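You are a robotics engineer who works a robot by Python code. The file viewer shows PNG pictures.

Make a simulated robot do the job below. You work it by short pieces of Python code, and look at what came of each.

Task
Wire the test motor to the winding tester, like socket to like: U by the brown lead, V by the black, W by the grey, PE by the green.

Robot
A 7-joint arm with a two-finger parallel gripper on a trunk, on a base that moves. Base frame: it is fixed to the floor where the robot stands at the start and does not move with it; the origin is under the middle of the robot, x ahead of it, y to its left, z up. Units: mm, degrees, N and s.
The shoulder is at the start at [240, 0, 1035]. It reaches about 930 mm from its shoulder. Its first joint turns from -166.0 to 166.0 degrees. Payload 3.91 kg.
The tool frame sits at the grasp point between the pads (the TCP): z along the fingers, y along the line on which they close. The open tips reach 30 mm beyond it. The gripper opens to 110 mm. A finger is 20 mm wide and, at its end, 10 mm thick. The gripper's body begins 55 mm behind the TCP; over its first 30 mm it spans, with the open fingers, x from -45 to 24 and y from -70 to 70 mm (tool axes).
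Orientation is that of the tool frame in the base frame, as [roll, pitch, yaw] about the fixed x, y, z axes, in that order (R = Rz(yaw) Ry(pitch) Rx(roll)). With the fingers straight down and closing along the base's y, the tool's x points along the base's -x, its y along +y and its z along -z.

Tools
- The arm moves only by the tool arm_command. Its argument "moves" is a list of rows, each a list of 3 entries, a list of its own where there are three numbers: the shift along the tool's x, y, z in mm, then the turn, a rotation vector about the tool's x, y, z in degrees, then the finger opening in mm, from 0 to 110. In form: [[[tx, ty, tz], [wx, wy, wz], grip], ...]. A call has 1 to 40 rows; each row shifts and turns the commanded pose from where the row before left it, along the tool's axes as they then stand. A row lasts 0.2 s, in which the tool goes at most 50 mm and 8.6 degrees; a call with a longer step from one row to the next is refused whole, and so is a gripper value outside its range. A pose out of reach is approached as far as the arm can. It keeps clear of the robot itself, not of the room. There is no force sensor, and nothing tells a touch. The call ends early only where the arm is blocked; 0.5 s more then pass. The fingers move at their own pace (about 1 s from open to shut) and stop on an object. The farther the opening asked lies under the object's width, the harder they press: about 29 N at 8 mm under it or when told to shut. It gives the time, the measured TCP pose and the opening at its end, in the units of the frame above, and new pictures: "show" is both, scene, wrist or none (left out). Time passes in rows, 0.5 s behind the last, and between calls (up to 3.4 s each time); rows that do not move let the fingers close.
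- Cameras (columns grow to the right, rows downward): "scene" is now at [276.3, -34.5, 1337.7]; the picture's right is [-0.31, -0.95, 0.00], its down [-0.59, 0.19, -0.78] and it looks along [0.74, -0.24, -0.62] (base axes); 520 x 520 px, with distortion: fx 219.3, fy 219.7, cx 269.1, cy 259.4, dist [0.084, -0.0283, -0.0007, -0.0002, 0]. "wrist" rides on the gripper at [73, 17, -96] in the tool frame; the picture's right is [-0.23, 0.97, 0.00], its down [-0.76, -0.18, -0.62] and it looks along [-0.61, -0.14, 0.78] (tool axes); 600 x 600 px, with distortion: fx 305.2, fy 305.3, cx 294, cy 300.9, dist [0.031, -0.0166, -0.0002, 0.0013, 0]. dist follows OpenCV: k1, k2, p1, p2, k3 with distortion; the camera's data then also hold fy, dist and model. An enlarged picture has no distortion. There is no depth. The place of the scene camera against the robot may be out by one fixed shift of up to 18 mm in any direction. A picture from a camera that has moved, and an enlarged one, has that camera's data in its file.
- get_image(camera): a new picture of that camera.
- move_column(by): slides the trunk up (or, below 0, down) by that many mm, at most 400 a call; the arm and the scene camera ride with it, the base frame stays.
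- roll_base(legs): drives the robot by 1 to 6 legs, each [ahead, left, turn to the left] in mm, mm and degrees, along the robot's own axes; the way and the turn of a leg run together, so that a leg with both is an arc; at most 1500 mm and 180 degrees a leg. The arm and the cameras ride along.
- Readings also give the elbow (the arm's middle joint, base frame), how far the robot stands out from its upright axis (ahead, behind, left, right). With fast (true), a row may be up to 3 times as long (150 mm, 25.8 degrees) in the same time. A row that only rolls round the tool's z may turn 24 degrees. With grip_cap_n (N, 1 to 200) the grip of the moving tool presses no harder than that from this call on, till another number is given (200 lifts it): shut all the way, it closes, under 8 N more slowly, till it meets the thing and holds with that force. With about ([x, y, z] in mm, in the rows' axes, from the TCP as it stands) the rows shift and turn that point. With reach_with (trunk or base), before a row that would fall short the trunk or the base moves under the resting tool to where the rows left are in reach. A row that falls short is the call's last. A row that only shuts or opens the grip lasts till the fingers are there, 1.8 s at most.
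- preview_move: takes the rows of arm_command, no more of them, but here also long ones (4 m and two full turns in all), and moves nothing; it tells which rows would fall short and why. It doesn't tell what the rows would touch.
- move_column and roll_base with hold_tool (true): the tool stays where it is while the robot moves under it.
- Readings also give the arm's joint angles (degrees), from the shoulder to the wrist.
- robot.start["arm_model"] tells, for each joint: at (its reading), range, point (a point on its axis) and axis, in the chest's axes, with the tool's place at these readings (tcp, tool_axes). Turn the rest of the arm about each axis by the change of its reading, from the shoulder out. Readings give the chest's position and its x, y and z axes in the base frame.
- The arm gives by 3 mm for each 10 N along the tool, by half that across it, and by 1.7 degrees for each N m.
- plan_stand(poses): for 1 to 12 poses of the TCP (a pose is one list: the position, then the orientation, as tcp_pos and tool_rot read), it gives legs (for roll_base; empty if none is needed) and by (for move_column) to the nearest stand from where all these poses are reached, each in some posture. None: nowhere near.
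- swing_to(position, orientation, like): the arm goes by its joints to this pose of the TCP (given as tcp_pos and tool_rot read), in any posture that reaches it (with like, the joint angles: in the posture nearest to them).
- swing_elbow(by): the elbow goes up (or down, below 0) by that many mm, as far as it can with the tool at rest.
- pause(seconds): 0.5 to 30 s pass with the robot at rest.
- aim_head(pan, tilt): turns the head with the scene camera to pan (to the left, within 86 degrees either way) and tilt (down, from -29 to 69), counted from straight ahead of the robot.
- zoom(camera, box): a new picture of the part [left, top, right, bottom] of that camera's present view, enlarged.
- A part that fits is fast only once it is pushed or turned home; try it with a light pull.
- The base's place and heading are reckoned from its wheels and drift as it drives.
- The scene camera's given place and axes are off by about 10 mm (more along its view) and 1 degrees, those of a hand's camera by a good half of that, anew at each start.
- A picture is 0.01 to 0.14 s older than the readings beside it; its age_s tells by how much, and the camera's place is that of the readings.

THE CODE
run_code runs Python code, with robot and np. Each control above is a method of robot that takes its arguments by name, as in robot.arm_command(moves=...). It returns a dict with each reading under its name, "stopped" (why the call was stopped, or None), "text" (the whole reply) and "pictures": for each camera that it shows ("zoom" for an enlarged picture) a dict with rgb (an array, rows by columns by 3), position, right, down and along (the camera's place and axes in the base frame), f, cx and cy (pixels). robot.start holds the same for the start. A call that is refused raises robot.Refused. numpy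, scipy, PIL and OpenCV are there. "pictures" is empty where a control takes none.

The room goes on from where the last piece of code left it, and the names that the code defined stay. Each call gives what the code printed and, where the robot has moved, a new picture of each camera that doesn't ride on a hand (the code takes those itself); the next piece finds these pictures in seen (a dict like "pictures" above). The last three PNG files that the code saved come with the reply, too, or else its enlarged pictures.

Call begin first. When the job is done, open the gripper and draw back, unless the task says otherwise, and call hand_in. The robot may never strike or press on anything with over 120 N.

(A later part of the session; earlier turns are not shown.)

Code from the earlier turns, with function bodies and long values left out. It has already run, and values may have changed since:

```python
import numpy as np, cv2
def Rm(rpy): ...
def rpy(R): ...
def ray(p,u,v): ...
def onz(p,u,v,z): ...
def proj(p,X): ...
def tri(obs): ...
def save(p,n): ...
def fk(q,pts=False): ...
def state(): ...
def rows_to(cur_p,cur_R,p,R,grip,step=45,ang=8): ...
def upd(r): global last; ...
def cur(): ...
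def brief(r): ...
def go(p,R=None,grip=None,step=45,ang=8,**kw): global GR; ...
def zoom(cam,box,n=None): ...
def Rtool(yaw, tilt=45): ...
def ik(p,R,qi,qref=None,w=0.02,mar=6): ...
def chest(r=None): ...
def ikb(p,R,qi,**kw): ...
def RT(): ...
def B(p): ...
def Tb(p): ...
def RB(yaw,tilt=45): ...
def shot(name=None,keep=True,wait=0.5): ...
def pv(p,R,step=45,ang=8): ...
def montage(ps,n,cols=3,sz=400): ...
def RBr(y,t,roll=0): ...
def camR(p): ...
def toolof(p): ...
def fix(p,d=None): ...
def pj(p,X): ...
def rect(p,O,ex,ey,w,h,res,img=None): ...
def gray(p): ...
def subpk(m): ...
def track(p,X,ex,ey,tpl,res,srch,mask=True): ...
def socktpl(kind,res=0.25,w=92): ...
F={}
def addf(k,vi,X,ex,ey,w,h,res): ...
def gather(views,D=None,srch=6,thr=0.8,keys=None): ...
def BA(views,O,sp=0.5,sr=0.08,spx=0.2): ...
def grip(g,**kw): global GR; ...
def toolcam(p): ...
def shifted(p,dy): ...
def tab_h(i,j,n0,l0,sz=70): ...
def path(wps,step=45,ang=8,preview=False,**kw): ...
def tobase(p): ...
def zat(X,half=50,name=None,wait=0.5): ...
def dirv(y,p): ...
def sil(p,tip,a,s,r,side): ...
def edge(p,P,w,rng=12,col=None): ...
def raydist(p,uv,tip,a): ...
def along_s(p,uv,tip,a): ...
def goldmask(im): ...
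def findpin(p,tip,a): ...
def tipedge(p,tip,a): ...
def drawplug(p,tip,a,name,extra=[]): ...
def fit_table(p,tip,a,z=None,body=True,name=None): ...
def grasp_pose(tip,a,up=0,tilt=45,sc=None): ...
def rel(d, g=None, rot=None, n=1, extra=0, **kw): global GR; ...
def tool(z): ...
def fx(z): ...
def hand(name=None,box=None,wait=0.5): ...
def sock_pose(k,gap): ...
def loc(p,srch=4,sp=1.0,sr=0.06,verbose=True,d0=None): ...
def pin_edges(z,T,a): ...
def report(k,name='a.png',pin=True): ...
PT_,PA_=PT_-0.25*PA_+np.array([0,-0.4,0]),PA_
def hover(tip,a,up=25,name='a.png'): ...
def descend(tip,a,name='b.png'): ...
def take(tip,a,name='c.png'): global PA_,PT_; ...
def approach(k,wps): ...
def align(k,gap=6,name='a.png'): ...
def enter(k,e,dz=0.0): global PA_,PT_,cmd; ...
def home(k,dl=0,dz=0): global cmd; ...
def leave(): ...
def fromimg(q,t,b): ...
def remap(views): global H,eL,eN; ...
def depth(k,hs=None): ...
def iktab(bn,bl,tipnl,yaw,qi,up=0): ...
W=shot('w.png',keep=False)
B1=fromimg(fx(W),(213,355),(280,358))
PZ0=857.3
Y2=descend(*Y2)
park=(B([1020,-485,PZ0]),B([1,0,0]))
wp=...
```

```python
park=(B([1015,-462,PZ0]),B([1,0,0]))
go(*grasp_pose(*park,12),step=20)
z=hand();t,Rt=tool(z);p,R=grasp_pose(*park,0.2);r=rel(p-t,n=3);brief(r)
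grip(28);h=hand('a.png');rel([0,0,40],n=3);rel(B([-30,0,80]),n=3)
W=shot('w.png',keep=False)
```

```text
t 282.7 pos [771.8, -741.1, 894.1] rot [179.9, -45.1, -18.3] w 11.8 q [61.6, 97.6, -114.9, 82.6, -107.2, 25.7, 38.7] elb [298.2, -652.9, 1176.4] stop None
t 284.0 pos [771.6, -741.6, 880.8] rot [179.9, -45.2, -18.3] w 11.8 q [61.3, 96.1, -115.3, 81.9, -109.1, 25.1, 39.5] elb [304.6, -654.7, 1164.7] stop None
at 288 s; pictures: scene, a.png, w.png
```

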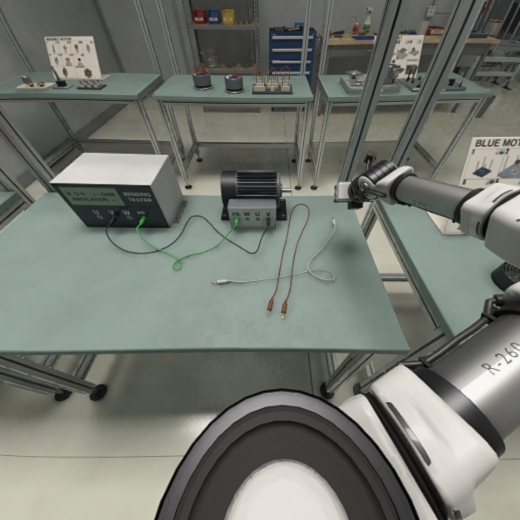

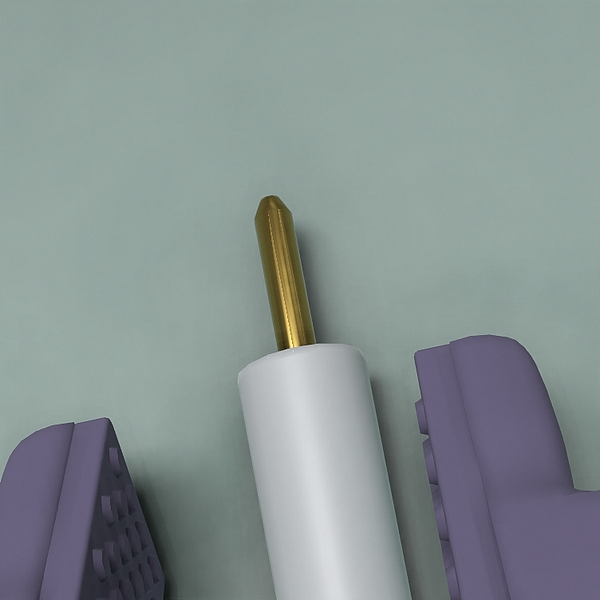

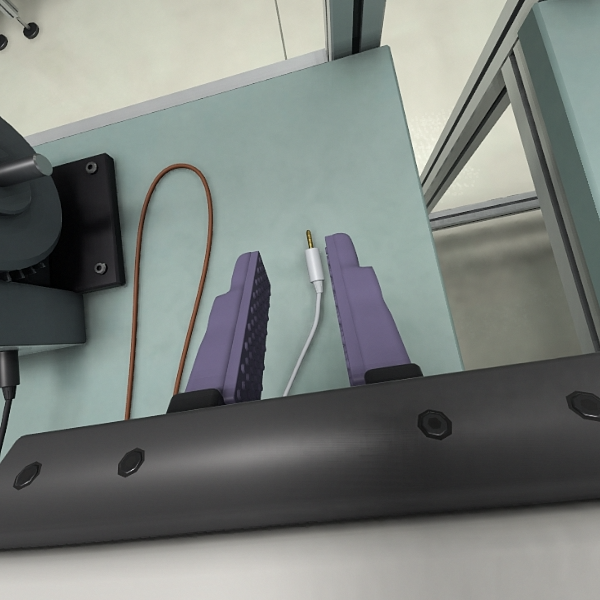

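```python
Y2=fromimg(fx(W),(308,229),(319,291))
grip(26)
wp=[(B([820,-380,1020]),RB(30)),(B([720,-290,1000]),RB(100)),grasp_pose(*B1,80)]
t=path(wp,preview=True);print(t)
if 'every' in t:
    path(wp,step=40);B1=hover(*B1,22);shot('w.png',keep=False,wait=0)
```

```text
[1016.19 -465.59  857.3 ] -0.23709551574444987
every row is in reach
t 293.9 pos [543.7, -417.2, 961.7] rot [-180.0, -45.5, 150.2] w 25.7 q [54.7, 89.5, -98.5, 103.1, -52.7, 104.5, -117.3] elb [347.9, -639.8, 1160.3] stop None
t 294.8 pos [545.4, -416.7, 901.4] rot [180.0, -45.0, 150.2] w 25.7 q [53.3, 86.5, -105.1, 100.7, -57.8, 99.6, -121.2] elb [351.4, -636.5, 1137.2] stop None
plug tip [ 598.49 -213.01  857.3 ] yaw 167.68 res 0.044 body dr 0.016
at 295 s; pictures: scene, a.png, w.png
```

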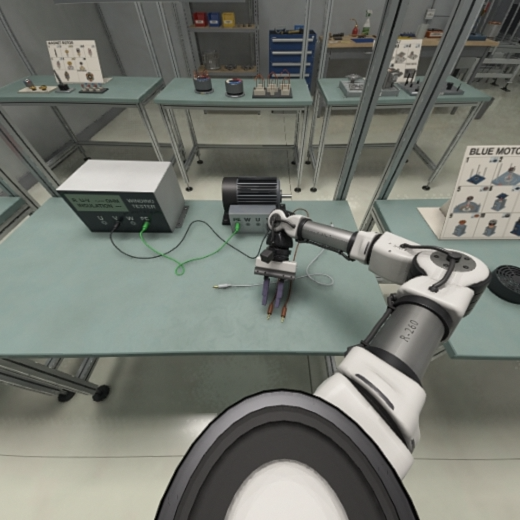

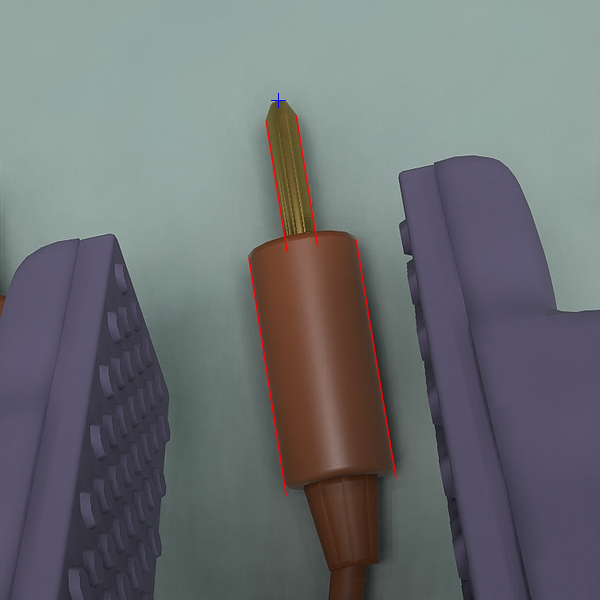

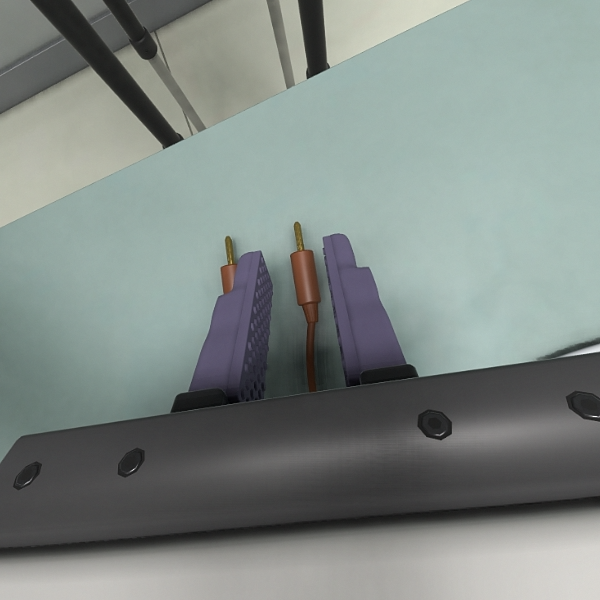

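```python
B2=fromimg(fx(shot(keep=False,wait=0)),(228,236),(231,290))
B1=descend(*B1)
take(*B1)
```

```text
[ 590.28 -251.82  857.3 ] 163.29475967301985
plug tip [ 598.49 -213.02  857.3 ] yaw 167.7 res 0.035 body dr 0.016
move [ -0.49   0.82 -24.48] [-0.1  -0.01 -0.71]
t 297.0 pos [544.4, -414.4, 877.8] rot [180.0, -45.1, 149.7] w 25.7 q [52.9, 84.4, -106.9, 99.3, -59.9, 98.2, -122.0] elb [351.2, -631.2, 1121.9] stop None
plug tip [ 598.04 -213.6   857.3 ] yaw 167.69 res 0.045 body dr 0.043
off [ 0.9  -0.25 -0.47]
t 299.6 pos [543.7, -416.6, 879.0] rot [179.9, -45.1, 149.2] w 11.7 q [53.1, 84.4, -106.8, 99.4, -59.7, 98.1, -121.7] elb [350.5, -632.7, 1123.3] stop None
plug tip [ 598.03 -213.36  857.3 ] yaw 167.61 res 0.01 body dr 0
tip in tool [20.52  0.3  51.4 ] [ 0.71 -0.    0.71]
after lift [0.   0.01 0.  ] [ 0.71 -0.    0.71]
at 302 s; pictures: scene, b.png, c.png
```

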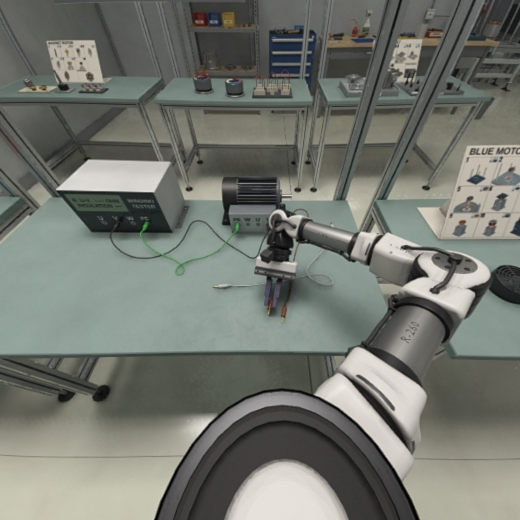

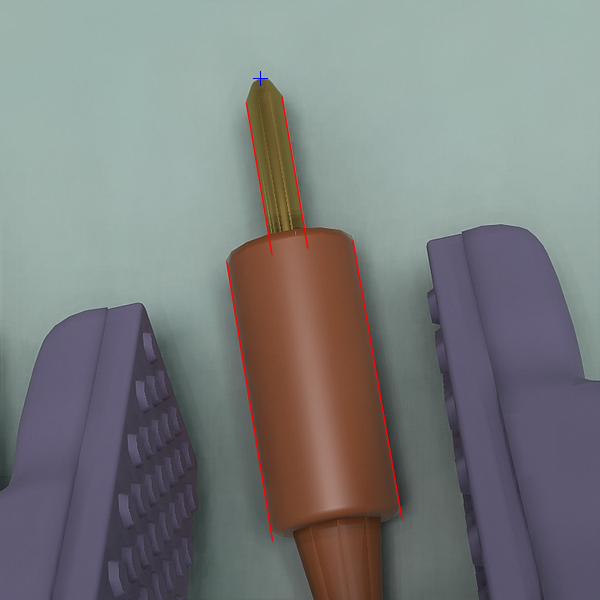

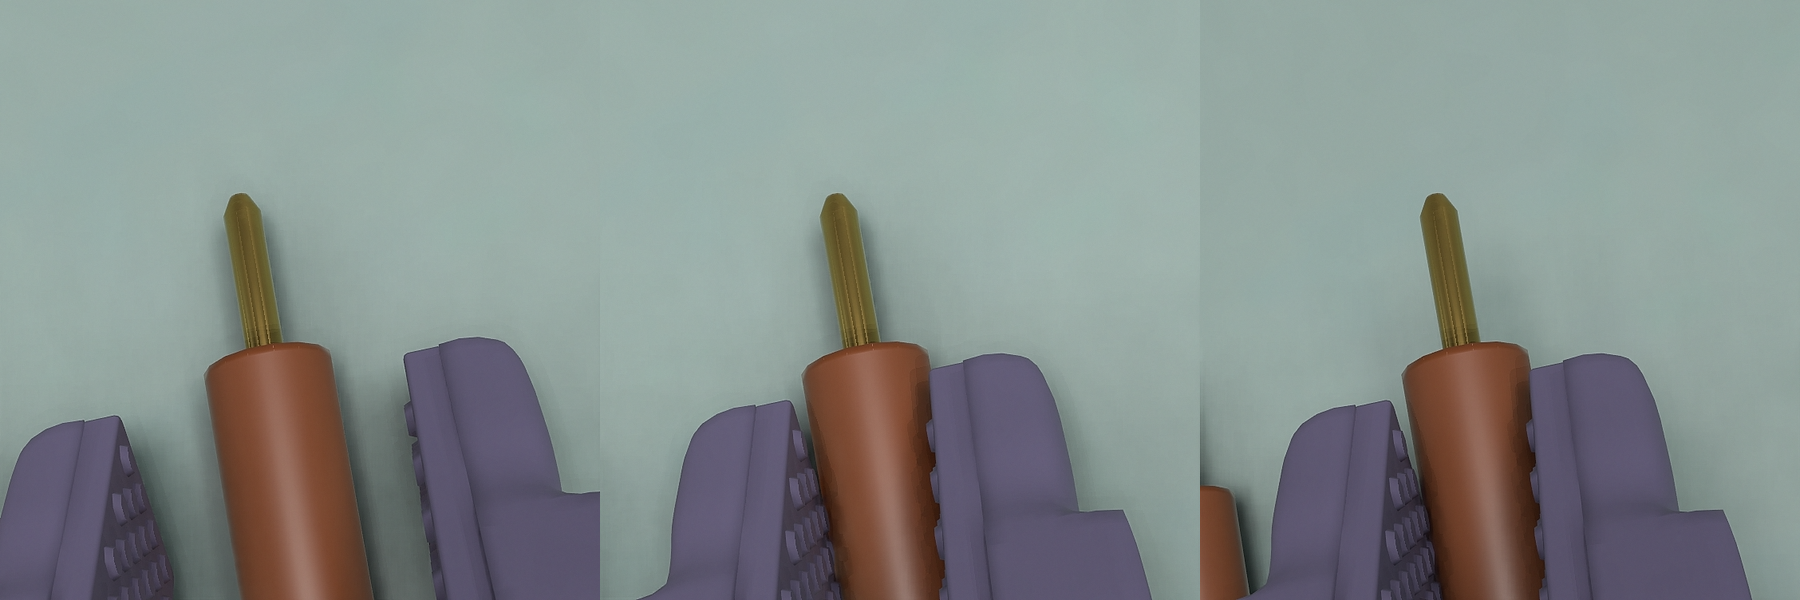

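```python
def report(k,name='a.png',pin=True):
    h=hand();t,R,d=loc(h['full'],srch=8,d0=np.r_[(h['tcp']-toolof(h['full'])[0])/2,0,0,0])
    T,a=pin_edges(h,PT_,PA_) if pin else (PT_,PA_)
    e=Tb(t+R@T-F[k][0]);aa=Tb(R@a)
    print(' pin moved in hand (along,side)',round((T-PT_)@PA_,2),round((T-PT_)[1],2),' tip-socket (n,l,z)',e,'yaw,pitch',np.degrees([aa[1],aa[2]]))
    q=fix(h,d);drawplug(q,t+R@T,R@a,name,[F[k][0]]);return e,aa,h,t,R
if approach('mU',[(B([670,-215,965]),RB(155)),(B([760,-175,975]),RB(80)),(B([830,-170,965]),RB(15))]):
    e=align('mU')
```

```text
every row is in reach
t 309.1 pos [775.2, -439.1, 918.2] rot [180.0, -45.2, -18.5] w 11.7 q [48.6, 92.0, -107.1, 114.0, -142.8, 61.7, 85.3] elb [380.4, -622.6, 1166.8] stop None
 loc n 6 rms 0.06 d [ 1.02 -1.65  0.54 -0.02 -0.    0.01] sd [0.05 0.07 0.09]
 pin moved in hand (along,side) -0.3 -0.41  tip-socket (n,l,z) [-30.34   1.55  -2.91] yaw,pitch [0.75 0.14]
 loc n 6 rms 0.108 d [ 0.33 -0.79 -0.09 -0.02  0.02  0.04] sd [0.04 0.05 0.08]
 pin moved in hand (along,side) -0.3 -0.38  tip-socket (n,l,z) [-4.89 -0.05  0.38] yaw,pitch [0.75 0.07]
at 311 s; pictures: scene, a.png, w.png
```

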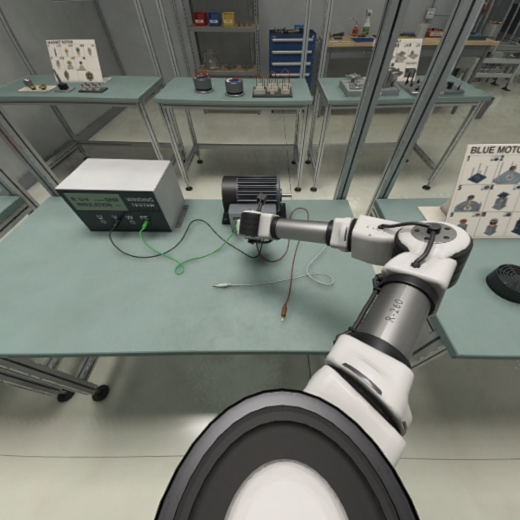

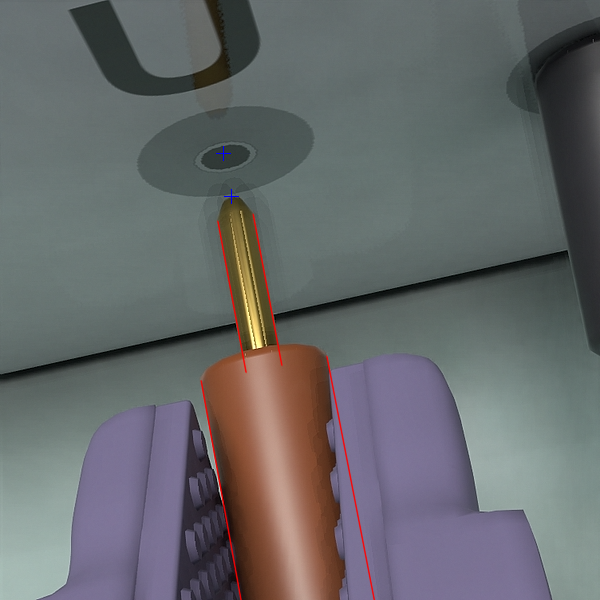

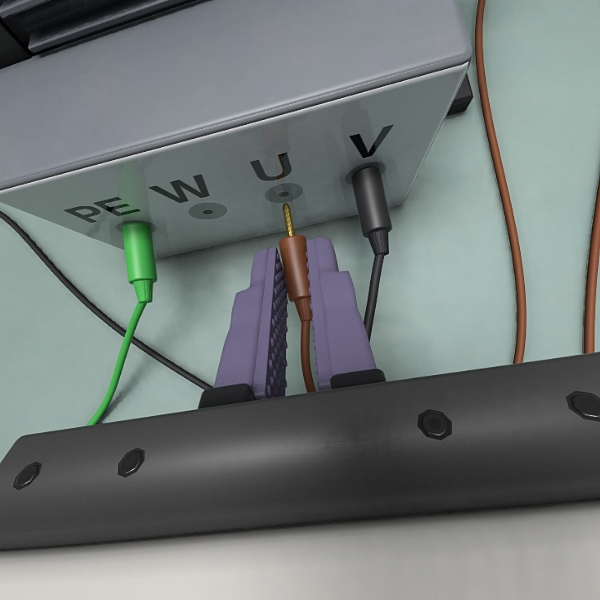

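```python
e=enter('mU',e,dz=0.4)
```

```text
mouth [-1.71 -0.16  0.34]
1.5 [1.34 0.11 0.27]
5 [ 4.2  -0.12  0.86]
at 315 s; pictures: scene, a.png
```

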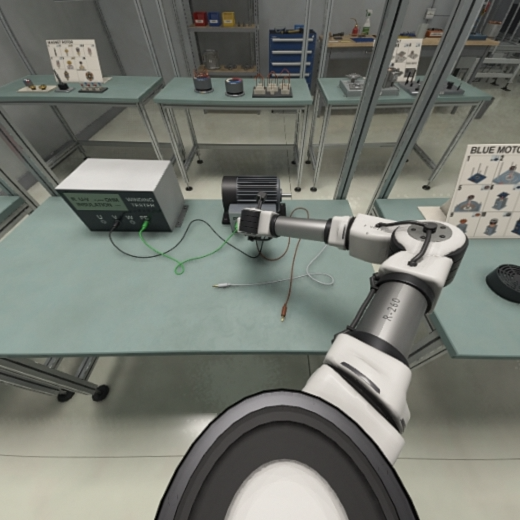

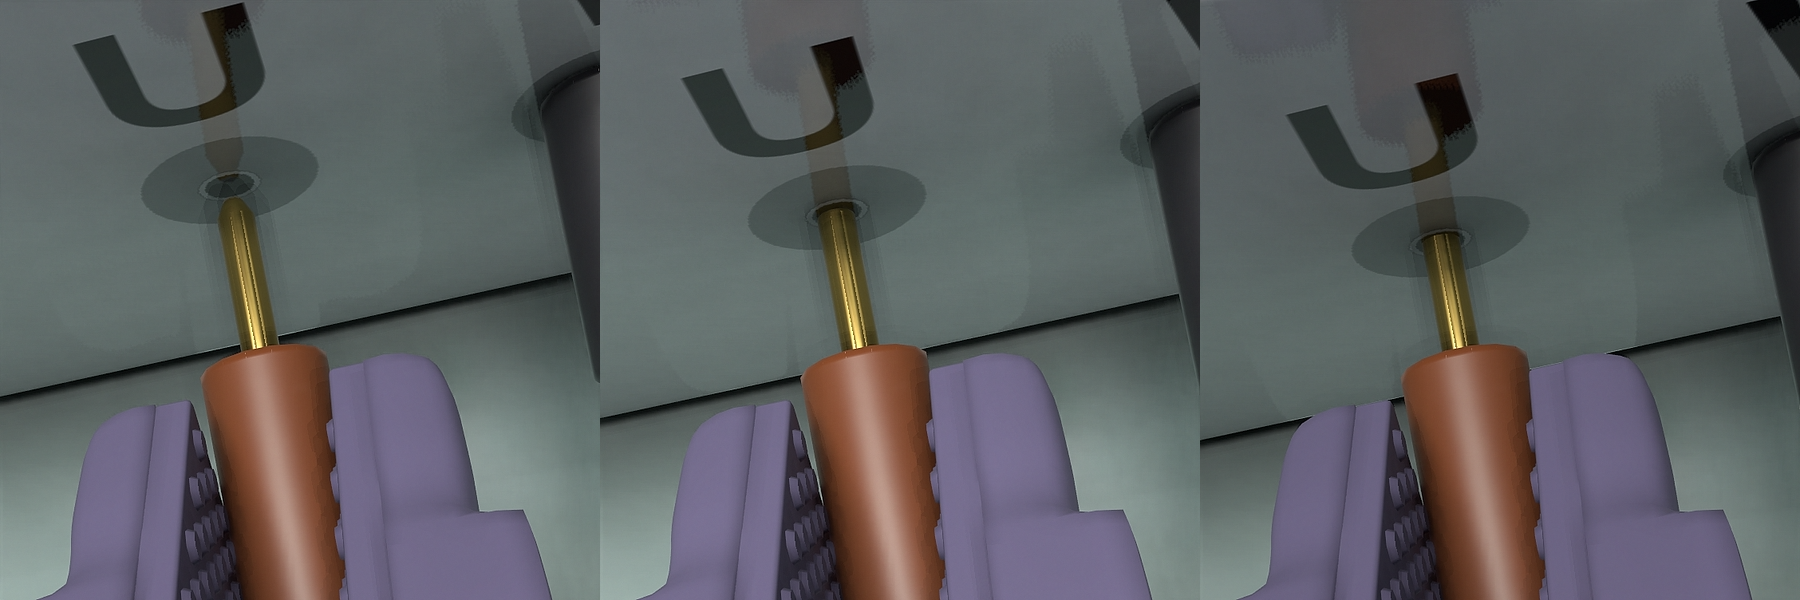

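```python
def leave():
    grip(22);h1=hand()
    rel(B([-15,0,35]),n=3);h2=hand(box=[200,130,400,330])
    r=rel(B([-50,0,50]),n=3);brief(r)
    montage([h1,h2,shot(keep=False)],'b.png',3,600)
ok=home('mU',0,0.1);print(ok)
if ok: leave()
```

```text
12 [10.09 -0.1   0.89]
17 [13.2  -0.07  0.83] None 11.7
20 [16.16 -0.02  0.84] None 11.7
22 [17.83  0.2   0.54] None 11.7
23.5 [18.17  0.19  0.62] None 11.7
pull 16.9725226928248 [18.21  0.22  0.67]
True
t 327.0 pos [760.1, -434.4, 1008.1] rot [179.6, -45.4, -18.2] w 21.7 q [52.1, 98.8, -97.3, 119.6, -131.6, 66.3, 81.1] elb [361.6, -627.7, 1215.5] stop None
at 327 s; pictures: scene, a.png, b.png
```

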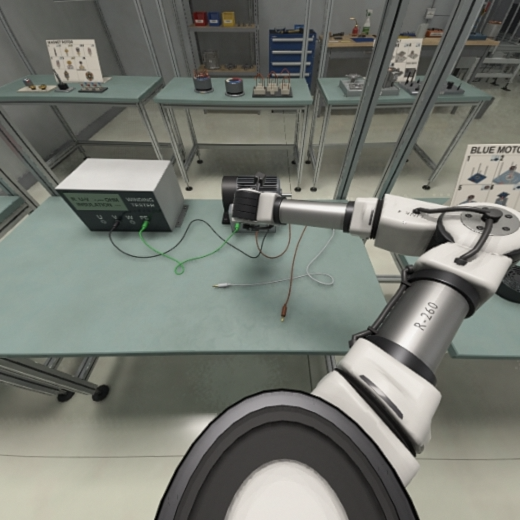

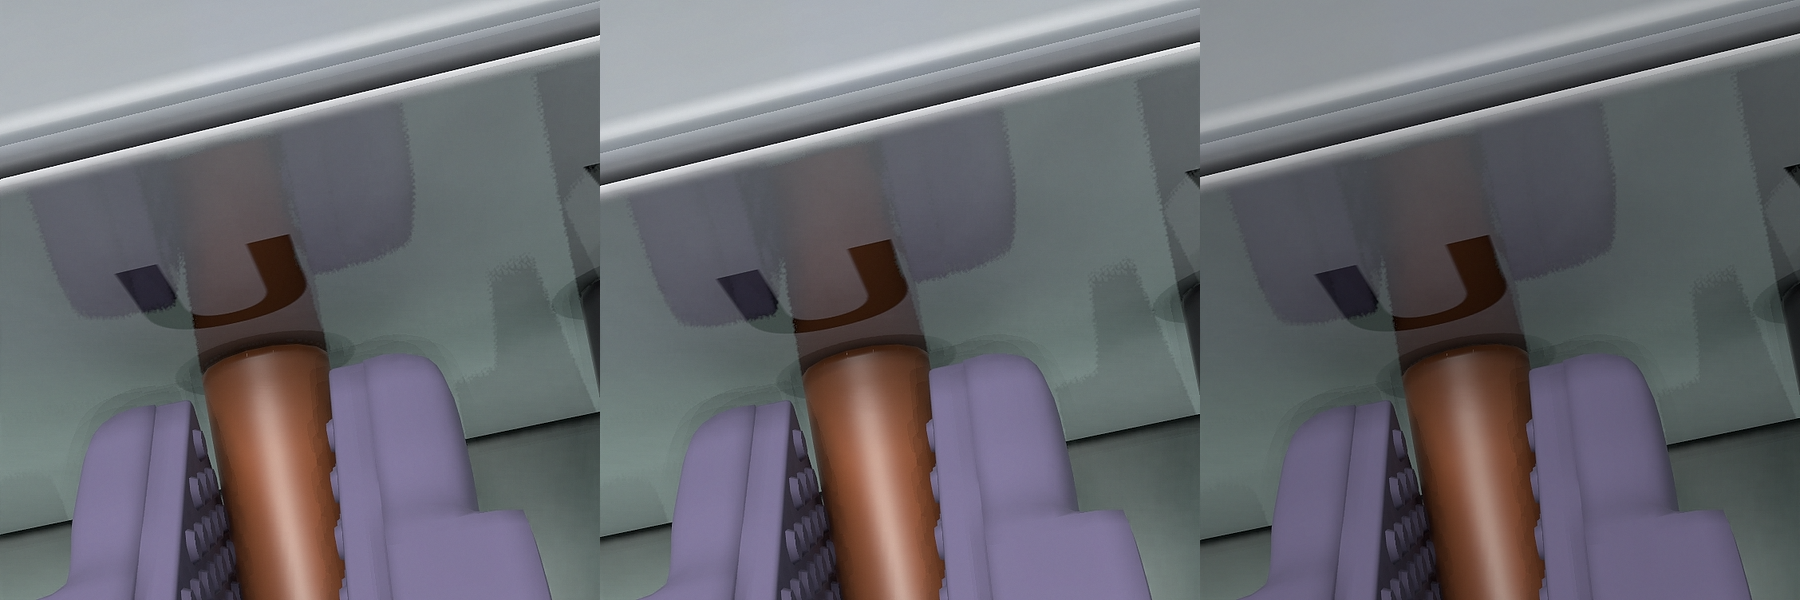

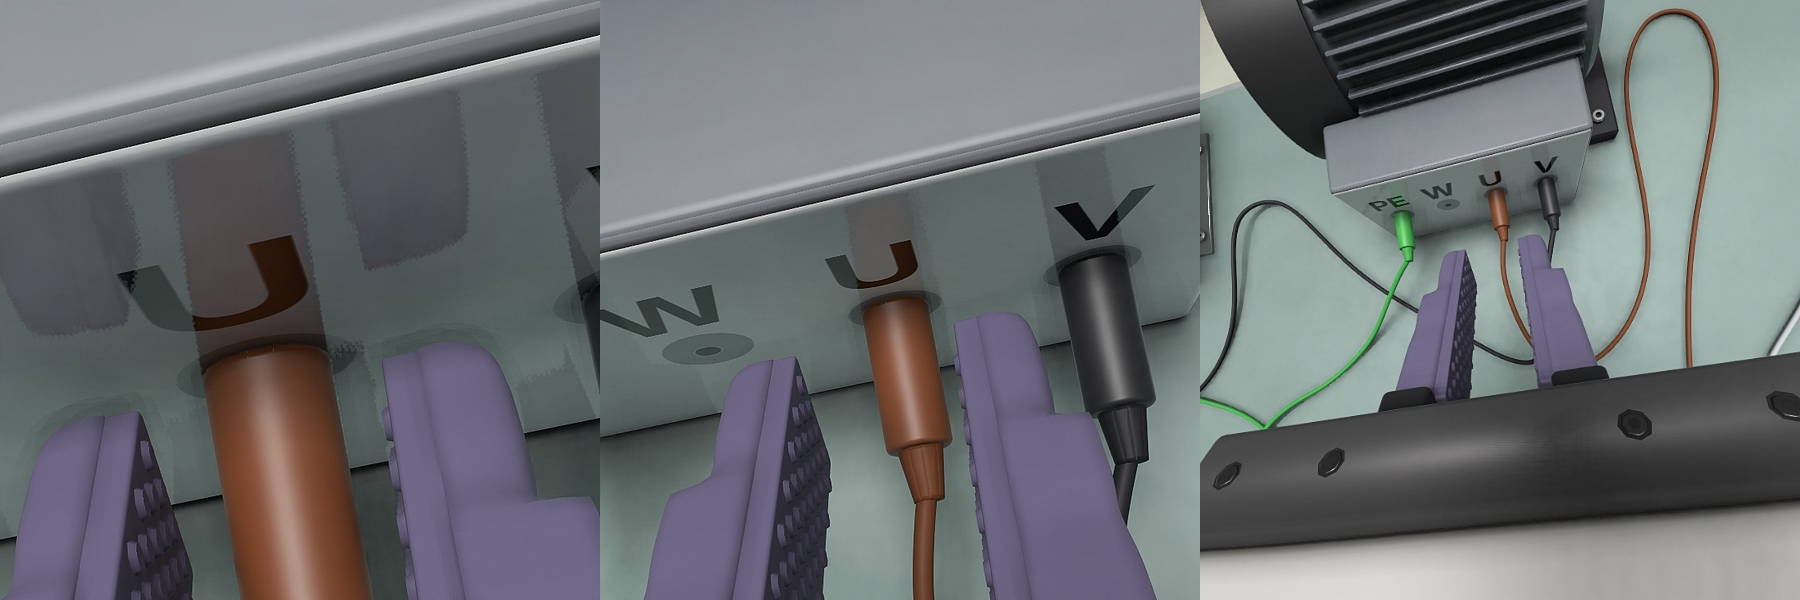

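```python
grip(26)
wp=[(B([780,-200,1010]),RB(50)),(B([700,-270,1000]),RB(120)),grasp_pose(*B2,80)]
t=path(wp,preview=True);print(t)
if 'every' in t:
    path(wp,step=40);z=zat(B2[0]-24*B2[1],75);save(z['full'],'w.png');B2=fit_table(fx(z),*B2,name='a.png')
```

```text
every row is in reach
t 333.1 pos [520.3, -454.4, 959.5] rot [179.9, -44.8, 145.3] w 25.7 q [62.3, 86.7, -96.7, 104.7, -55.5, 106.6, -116.5] elb [300.3, -652.9, 1141.9] stop None
plug tip [ 589.32 -251.79  857.3 ] yaw 167.64 res 0.014 body dr -0.023
at 334 s; pictures: scene, w.png, a.png
```

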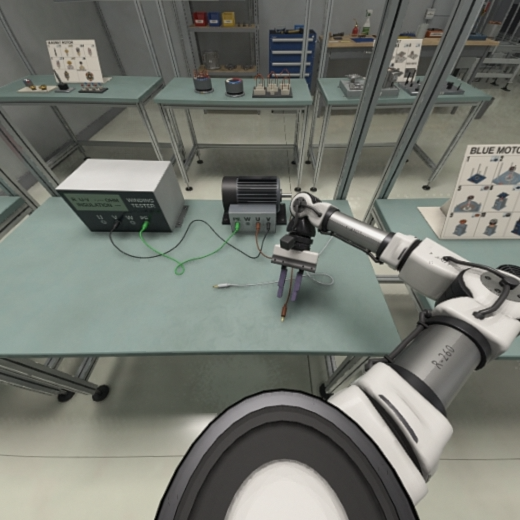

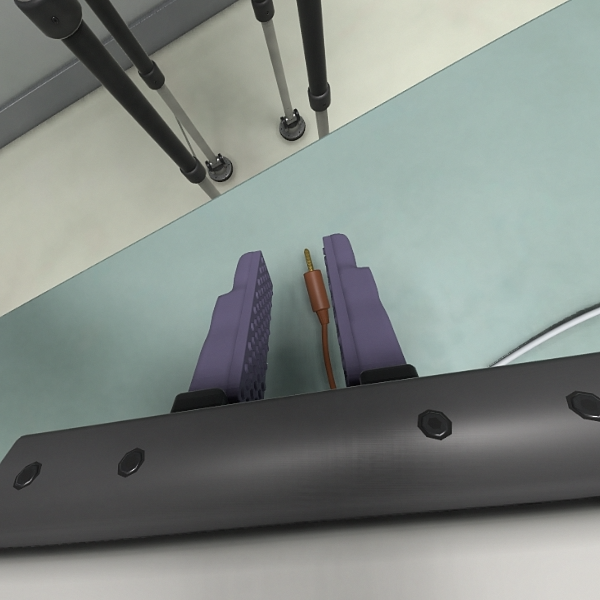

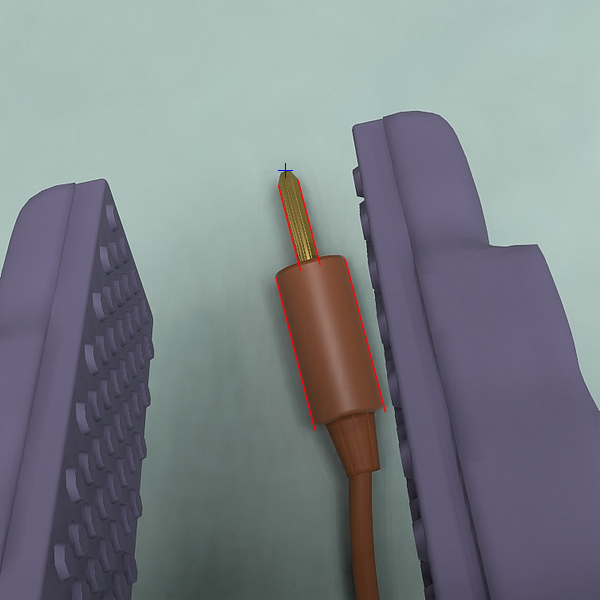

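```python
B2=hover(*B2,22);B2=descend(*B2);take(*B2)
wp=[(B([640,-270,1000]),RB(150)),(B([620,-260,1160]),RB(115)),(B([640,-80,1160]),RB(95)),(B([660,80,1100]),RB(80))]
print(path(wp,preview=True))
```

```text
t 334.4 pos [524.4, -449.4, 901.4] rot [179.8, -45.2, 149.4] w 25.7 q [58.2, 89.1, -105.9, 102.3, -56.9, 100.4, -124.3] elb [324.8, -648.6, 1144.6] stop None
plug tip [ 589.07 -252.22  857.3 ] yaw 167.77 res 0.047 body dr 0.045
plug tip [ 589.06 -252.17  857.3 ] yaw 167.76 res 0.051 body dr 0.035
move [ -1.72  -0.43 -21.43] [-0.19 -0.02  0.26]
t 336.5 pos [523.0, -449.5, 880.0] rot [-179.7, -45.0, 149.3] w 25.7 q [57.8, 87.3, -107.7, 101.3, -59.2, 99.5, -125.2] elb [324.1, -646.7, 1130.6] stop None
plug tip [ 589.1  -252.67  857.3 ] yaw 167.66 res 0.049 body dr 0.064
off [ 0.06 -0.11 -0.22]
t 338.3 pos [523.1, -449.4, 880.3] rot [-179.7, -45.0, 149.3] w 11.5 q [57.8, 87.4, -107.7, 101.3, -59.2, 99.5, -125.2] elb [327.2, -648.0, 1132.3] stop None
plug tip [ 588.99 -252.81  857.3 ] yaw 167.62 res 0.008 body dr 0
tip in tool [19.71  0.44 51.25] [0.71 0.   0.71]
after lift [-0.   -0.01 -0.  ] [0.71 0.   0.71]
every row is in reach
at 340 s; pictures: scene, a.png, b.png, c.png
```

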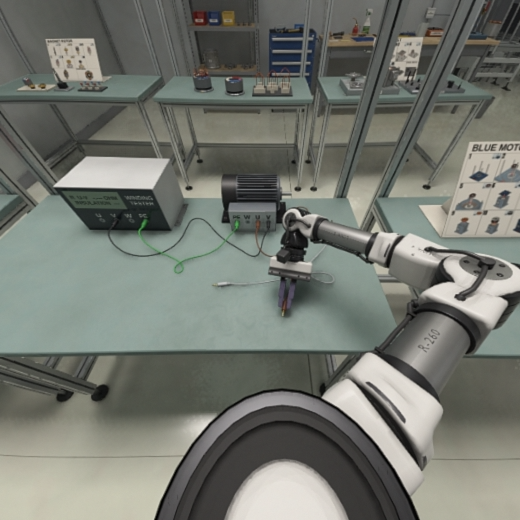

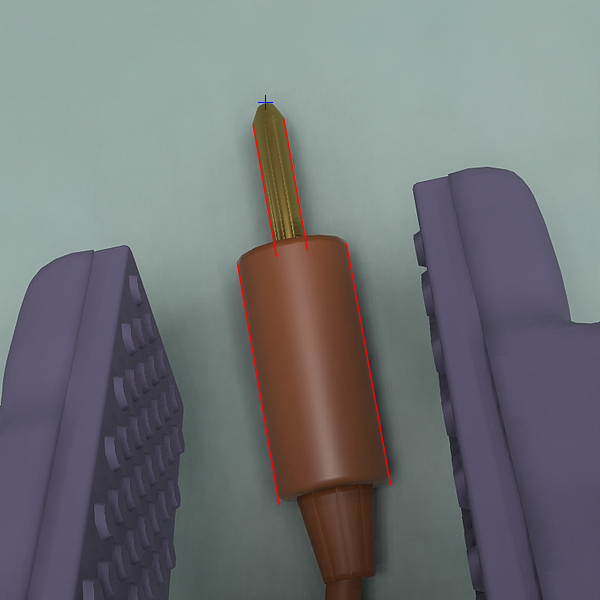

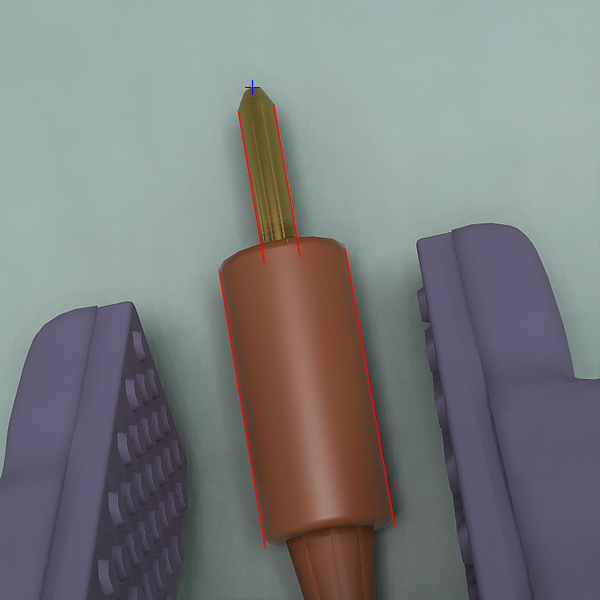

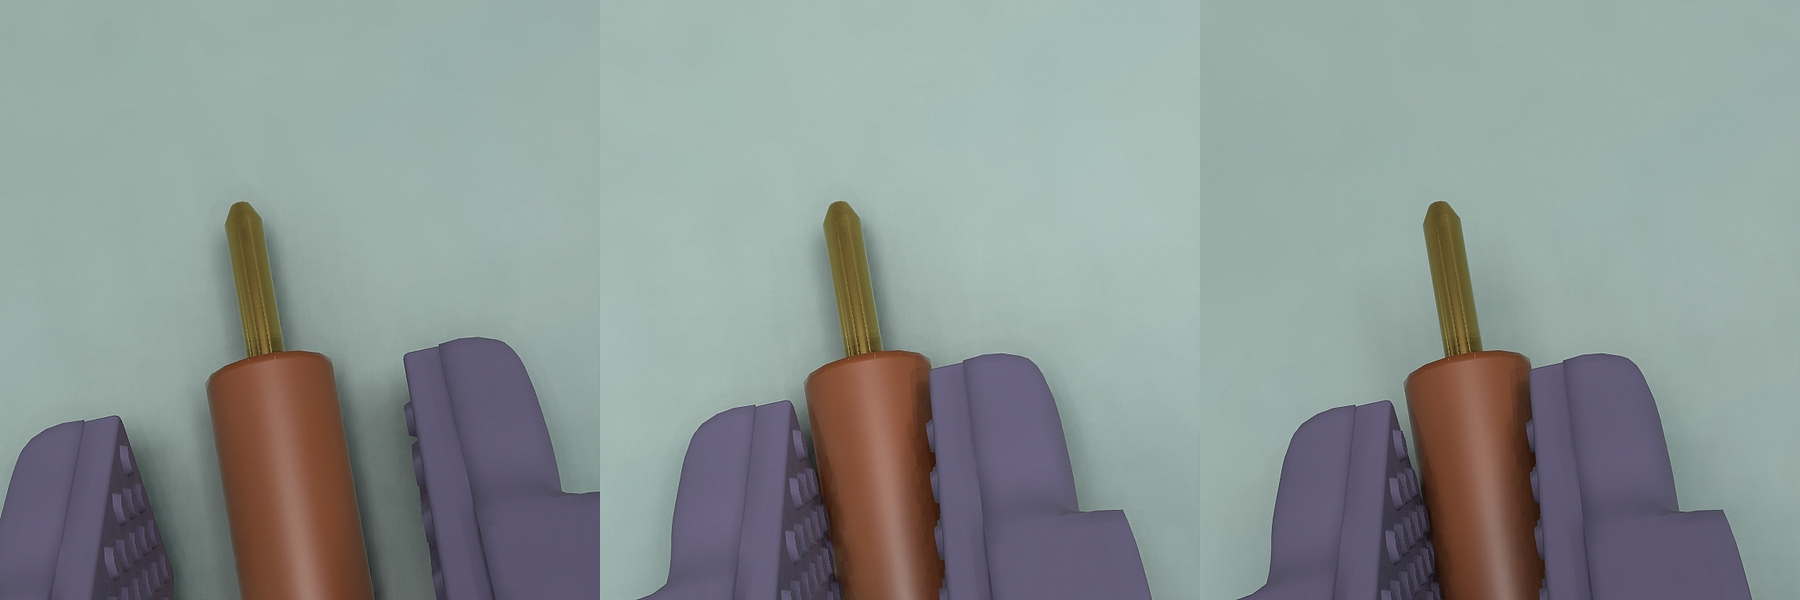

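```python
path(wp[:2],step=25,ang=6);zoom('scene',[140,140,380,380],'a.png')
path(wp[2:],step=25,ang=6);zoom('scene',[140,140,380,380],'b.png');shot('w.png',keep=False)
```

```text
t 343.1 pos [506.1, -440.5, 1159.1] rot [179.6, -45.2, 97.1] w 11.5 q [84.3, 108.6, -77.8, 114.6, -23.2, 86.2, -82.5] elb [168.9, -644.7, 1274.0] stop None
t 347.0 pos [652.1, -132.1, 1099.1] rot [-179.8, -44.7, 61.4] w 11.5 q [40.2, 108.7, -83.8, 125.6, -77.5, 39.7, 9.0] elb [417.0, -576.2, 1273.0] stop None
at 348 s; pictures: scene, a.png, b.png, w.png
```

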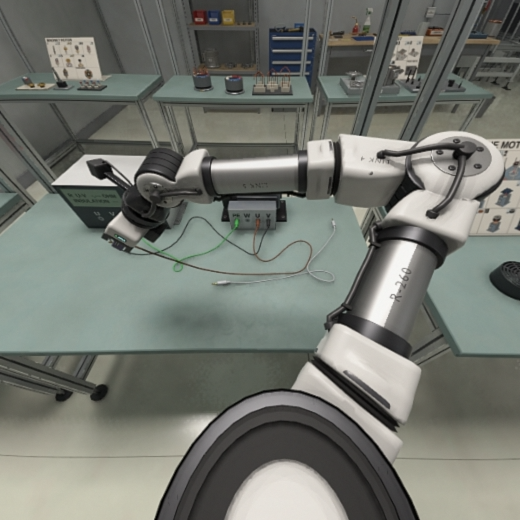

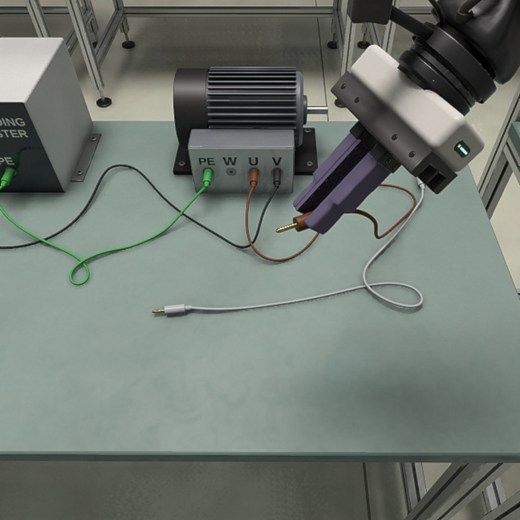

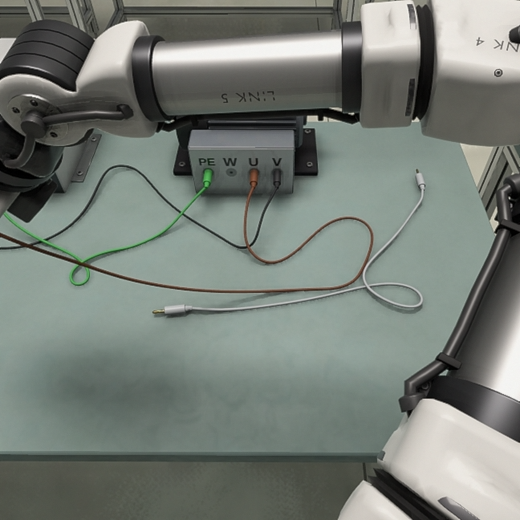

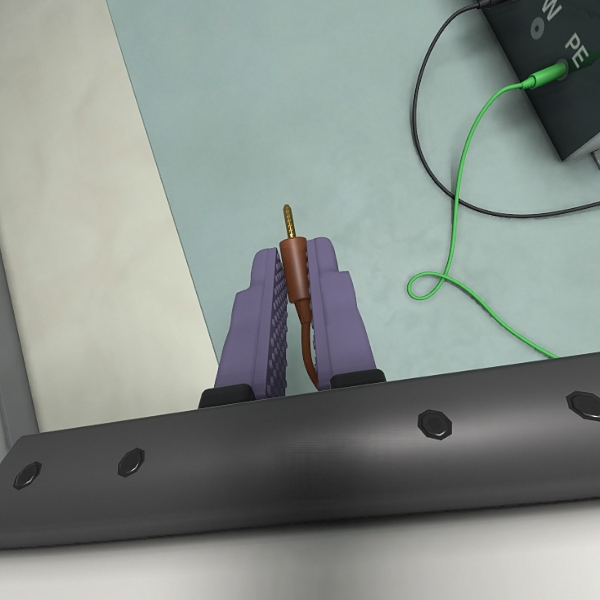

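```python
path([(B([790,80,1070]),RB(40))],step=25,ang=6)
r=upd(robot.roll_base(legs=[[0,140,0]]));brief(r);zoom('scene',[160,140,420,400],'a.png')
r=upd(robot.roll_base(legs=[[0,130,0]]));print(r['text'])
path([(B([800,350,1020]),RB(10))],step=25,ang=6)
W=shot('w.png',keep=False);dR,sh=remap([W])
```

```text
t 349.6 pos [775.6, -171.1, 1069.3] rot [179.9, -45.4, 21.8] w 11.5 q [29.8, 109.4, -91.8, 114.9, -112.0, 51.3, 60.6] elb [459.1, -534.3, 1263.6] stop None
t 351.5 pos [819.2, -36.0, 1069.1] rot [179.9, -45.4, 21.9] w 11.5 q [29.8, 109.4, -91.8, 114.8, -111.9, 51.3, 60.4] elb [505.4, -399.7, 1266.7] stop None
t: 353.0
tcp_pos: [861.3, 87.8, 1069.5]
tool_rot: [179.9, -45.3, 22.0]
gripper_width: 11.5
joint angles: [29.7, 109.4, -91.8, 114.8, -111.9, 51.3, 60.5]
elbow: [540.8, -274.1, 1263.0]
trunk travel left (down, up): [-659.0, 23.0]
robot x, y, heading: [59.3, 24.5, -18.1]
stands out: [771.0, 340.0, 340.0, 340.0]
chest position: [194.1, -15.6, 1143.5]
chest axes: [[0.9504, -0.3111, 0.0], [0.3111, 0.9504, -0.0015], [0.0005, 0.0015, 1.0]]
head pan, tilt: [0.0, 50.0]
t 354.7 pos [868.0, 80.9, 1018.7] rot [179.9, -45.3, -8.5] w 11.5 q [18.0, 107.2, -98.8, 112.4, -123.9, 74.3, 94.6] elb [588.5, -220.4, 1242.7] stop None
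 loc n 11 rms 0.026 d [-0.27 -3.12  0.06  0.06  0.06  0.01] sd [0.14 0.14 0.13]
rot [-0.06 -0.06 -0.01] shift at hand [array([-0.09,  2.98,  0.01])]
-18.264642430278684 [953.91 380.76 901.53] [ 953.83 -210.98  900.07]
at 355 s; pictures: scene, a.png, w.png
```

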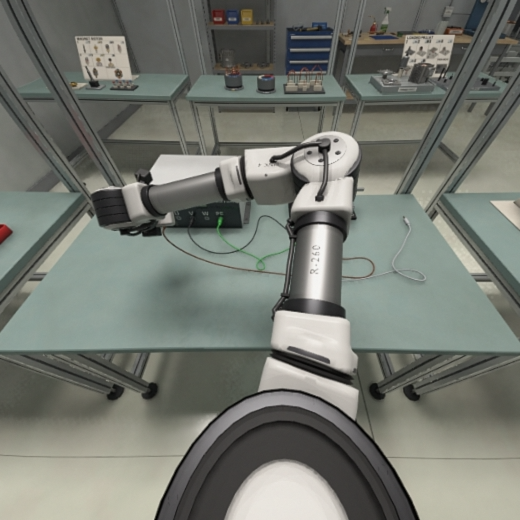

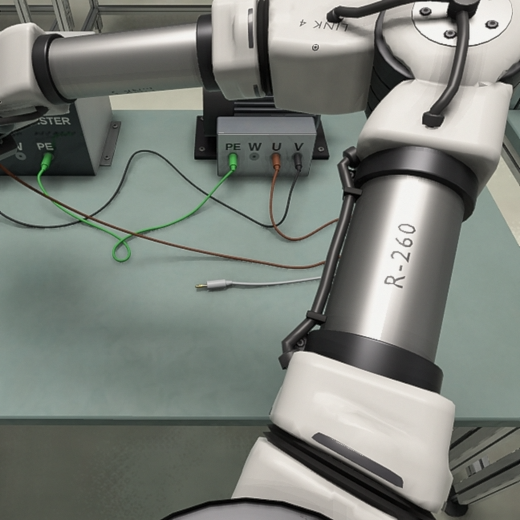

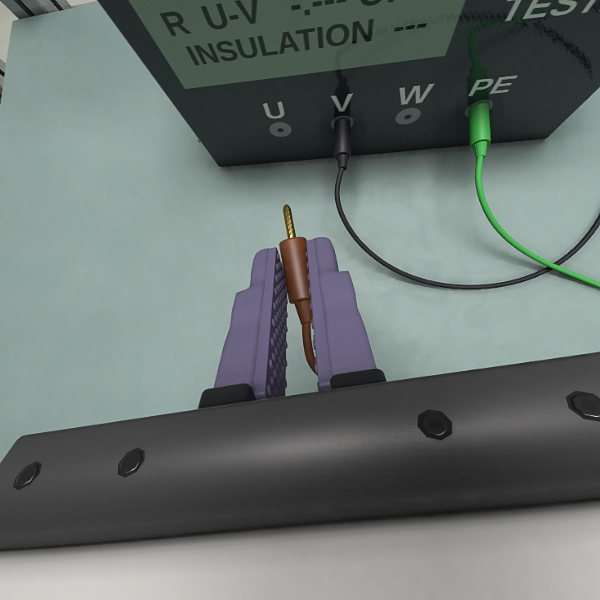

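```python
if approach('tU',[(B([835,380,970]),RB(3))]):
    e=align('tU')
```

```text
every row is in reach
t 357.0 pos [950.6, 88.8, 923.4] rot [179.7, -45.1, -17.8] w 11.5 q [5.4, 97.0, -108.4, 90.3, -130.4, 72.2, 98.0] elb [630.9, -161.9, 1177.1] stop None
 loc n 4 rms 0.035 d [-0.77 -0.85 -0.38 -0.01  0.01  0.05] sd [0.08 0.06 0.11]
 pin moved in hand (along,side) -0.26 -0.4  tip-socket (n,l,z) [-30.88   1.6   -0.62] yaw,pitch [0.73 0.03]
 loc n 5 rms 0.066 d [-0.74  0.44  0.02  0.01  0.04 -0.05] sd [0.06 0.03 0.05]
 pin moved in hand (along,side) -0.28 -0.37  tip-socket (n,l,z) [-6.16 -0.57 -0.09] yaw,pitch [ 0.75 -0.04]
at 359 s; pictures: scene, a.png, w.png
```

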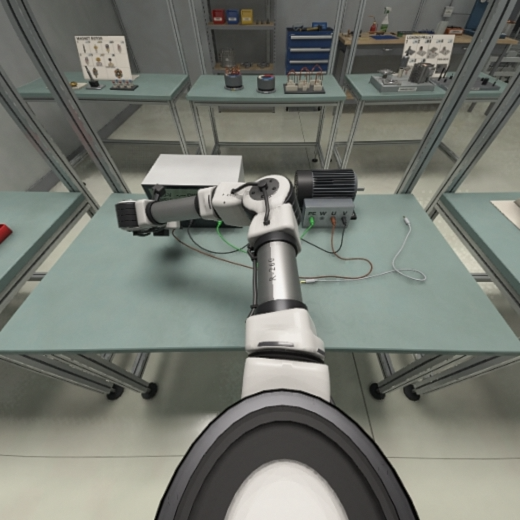

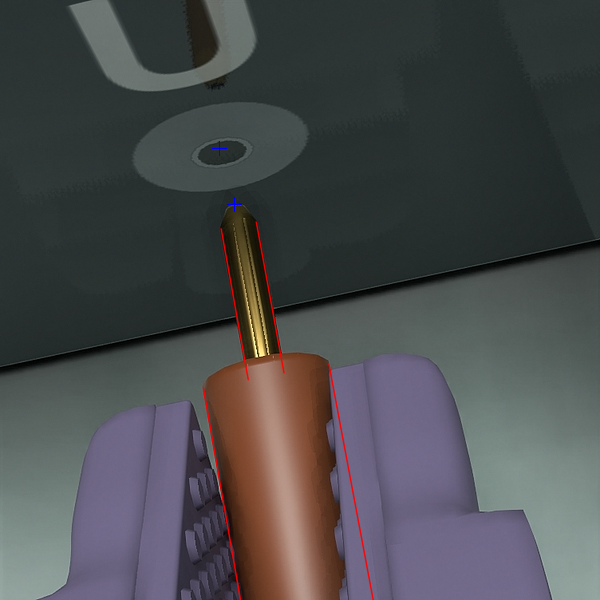

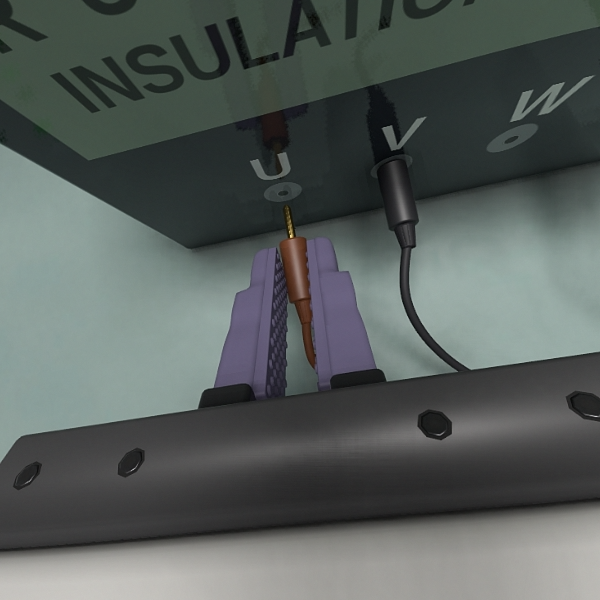

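```python
e=enter('tU',e,dz=-0.7)
```

```text
mouth [-1.84  0.09 -1.11]
1.5 [ 1.73 -0.06 -0.14]
5 [ 5.31 -0.14 -0.85]
at 364 s; pictures: scene, a.png
```

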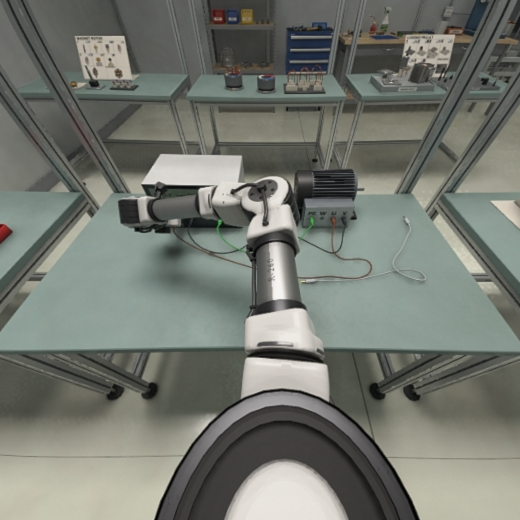

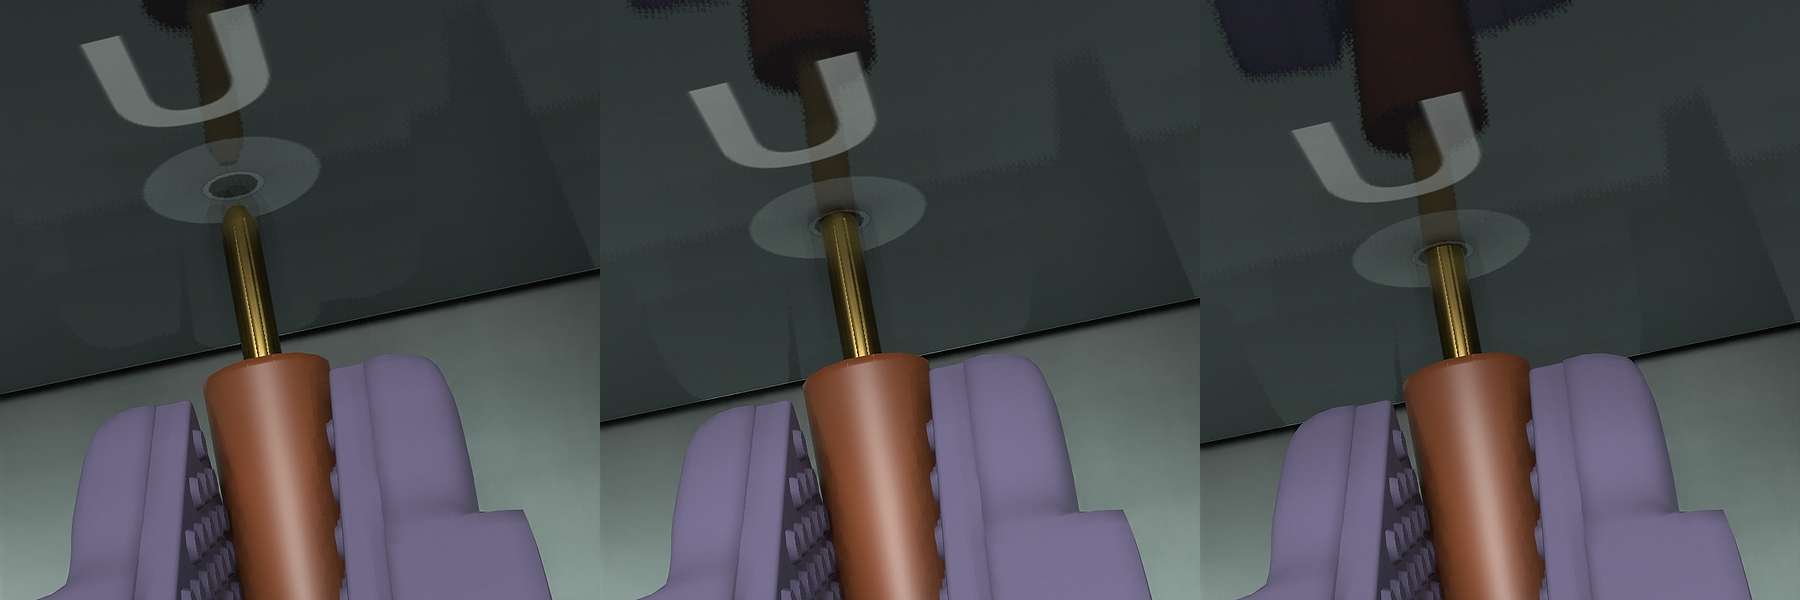

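```python
ok=home('tU',0,-0.6);print(ok)
if ok: leave()
```

```text
12 [11.58 -0.1  -0.96]
17 [13.79 -0.07 -0.97] None 11.5
20 [14.82 -0.07 -0.96] None 11.5
22 [18.7  -0.03 -0.99] None 11.5
23.5 [18.73 -0.02 -1.02] None 11.5
pull 17.53445490726406 [18.8  -0.03 -0.91]
True
t 376.0 pos [934.8, 90.8, 1008.3] rot [-180.0, -44.9, -18.2] w 21.4 q [8.0, 103.8, -102.0, 94.7, -123.0, 76.6, 94.8] elb [622.2, -173.5, 1226.4] stop None
at 376 s; pictures: scene, a.png, b.png
```

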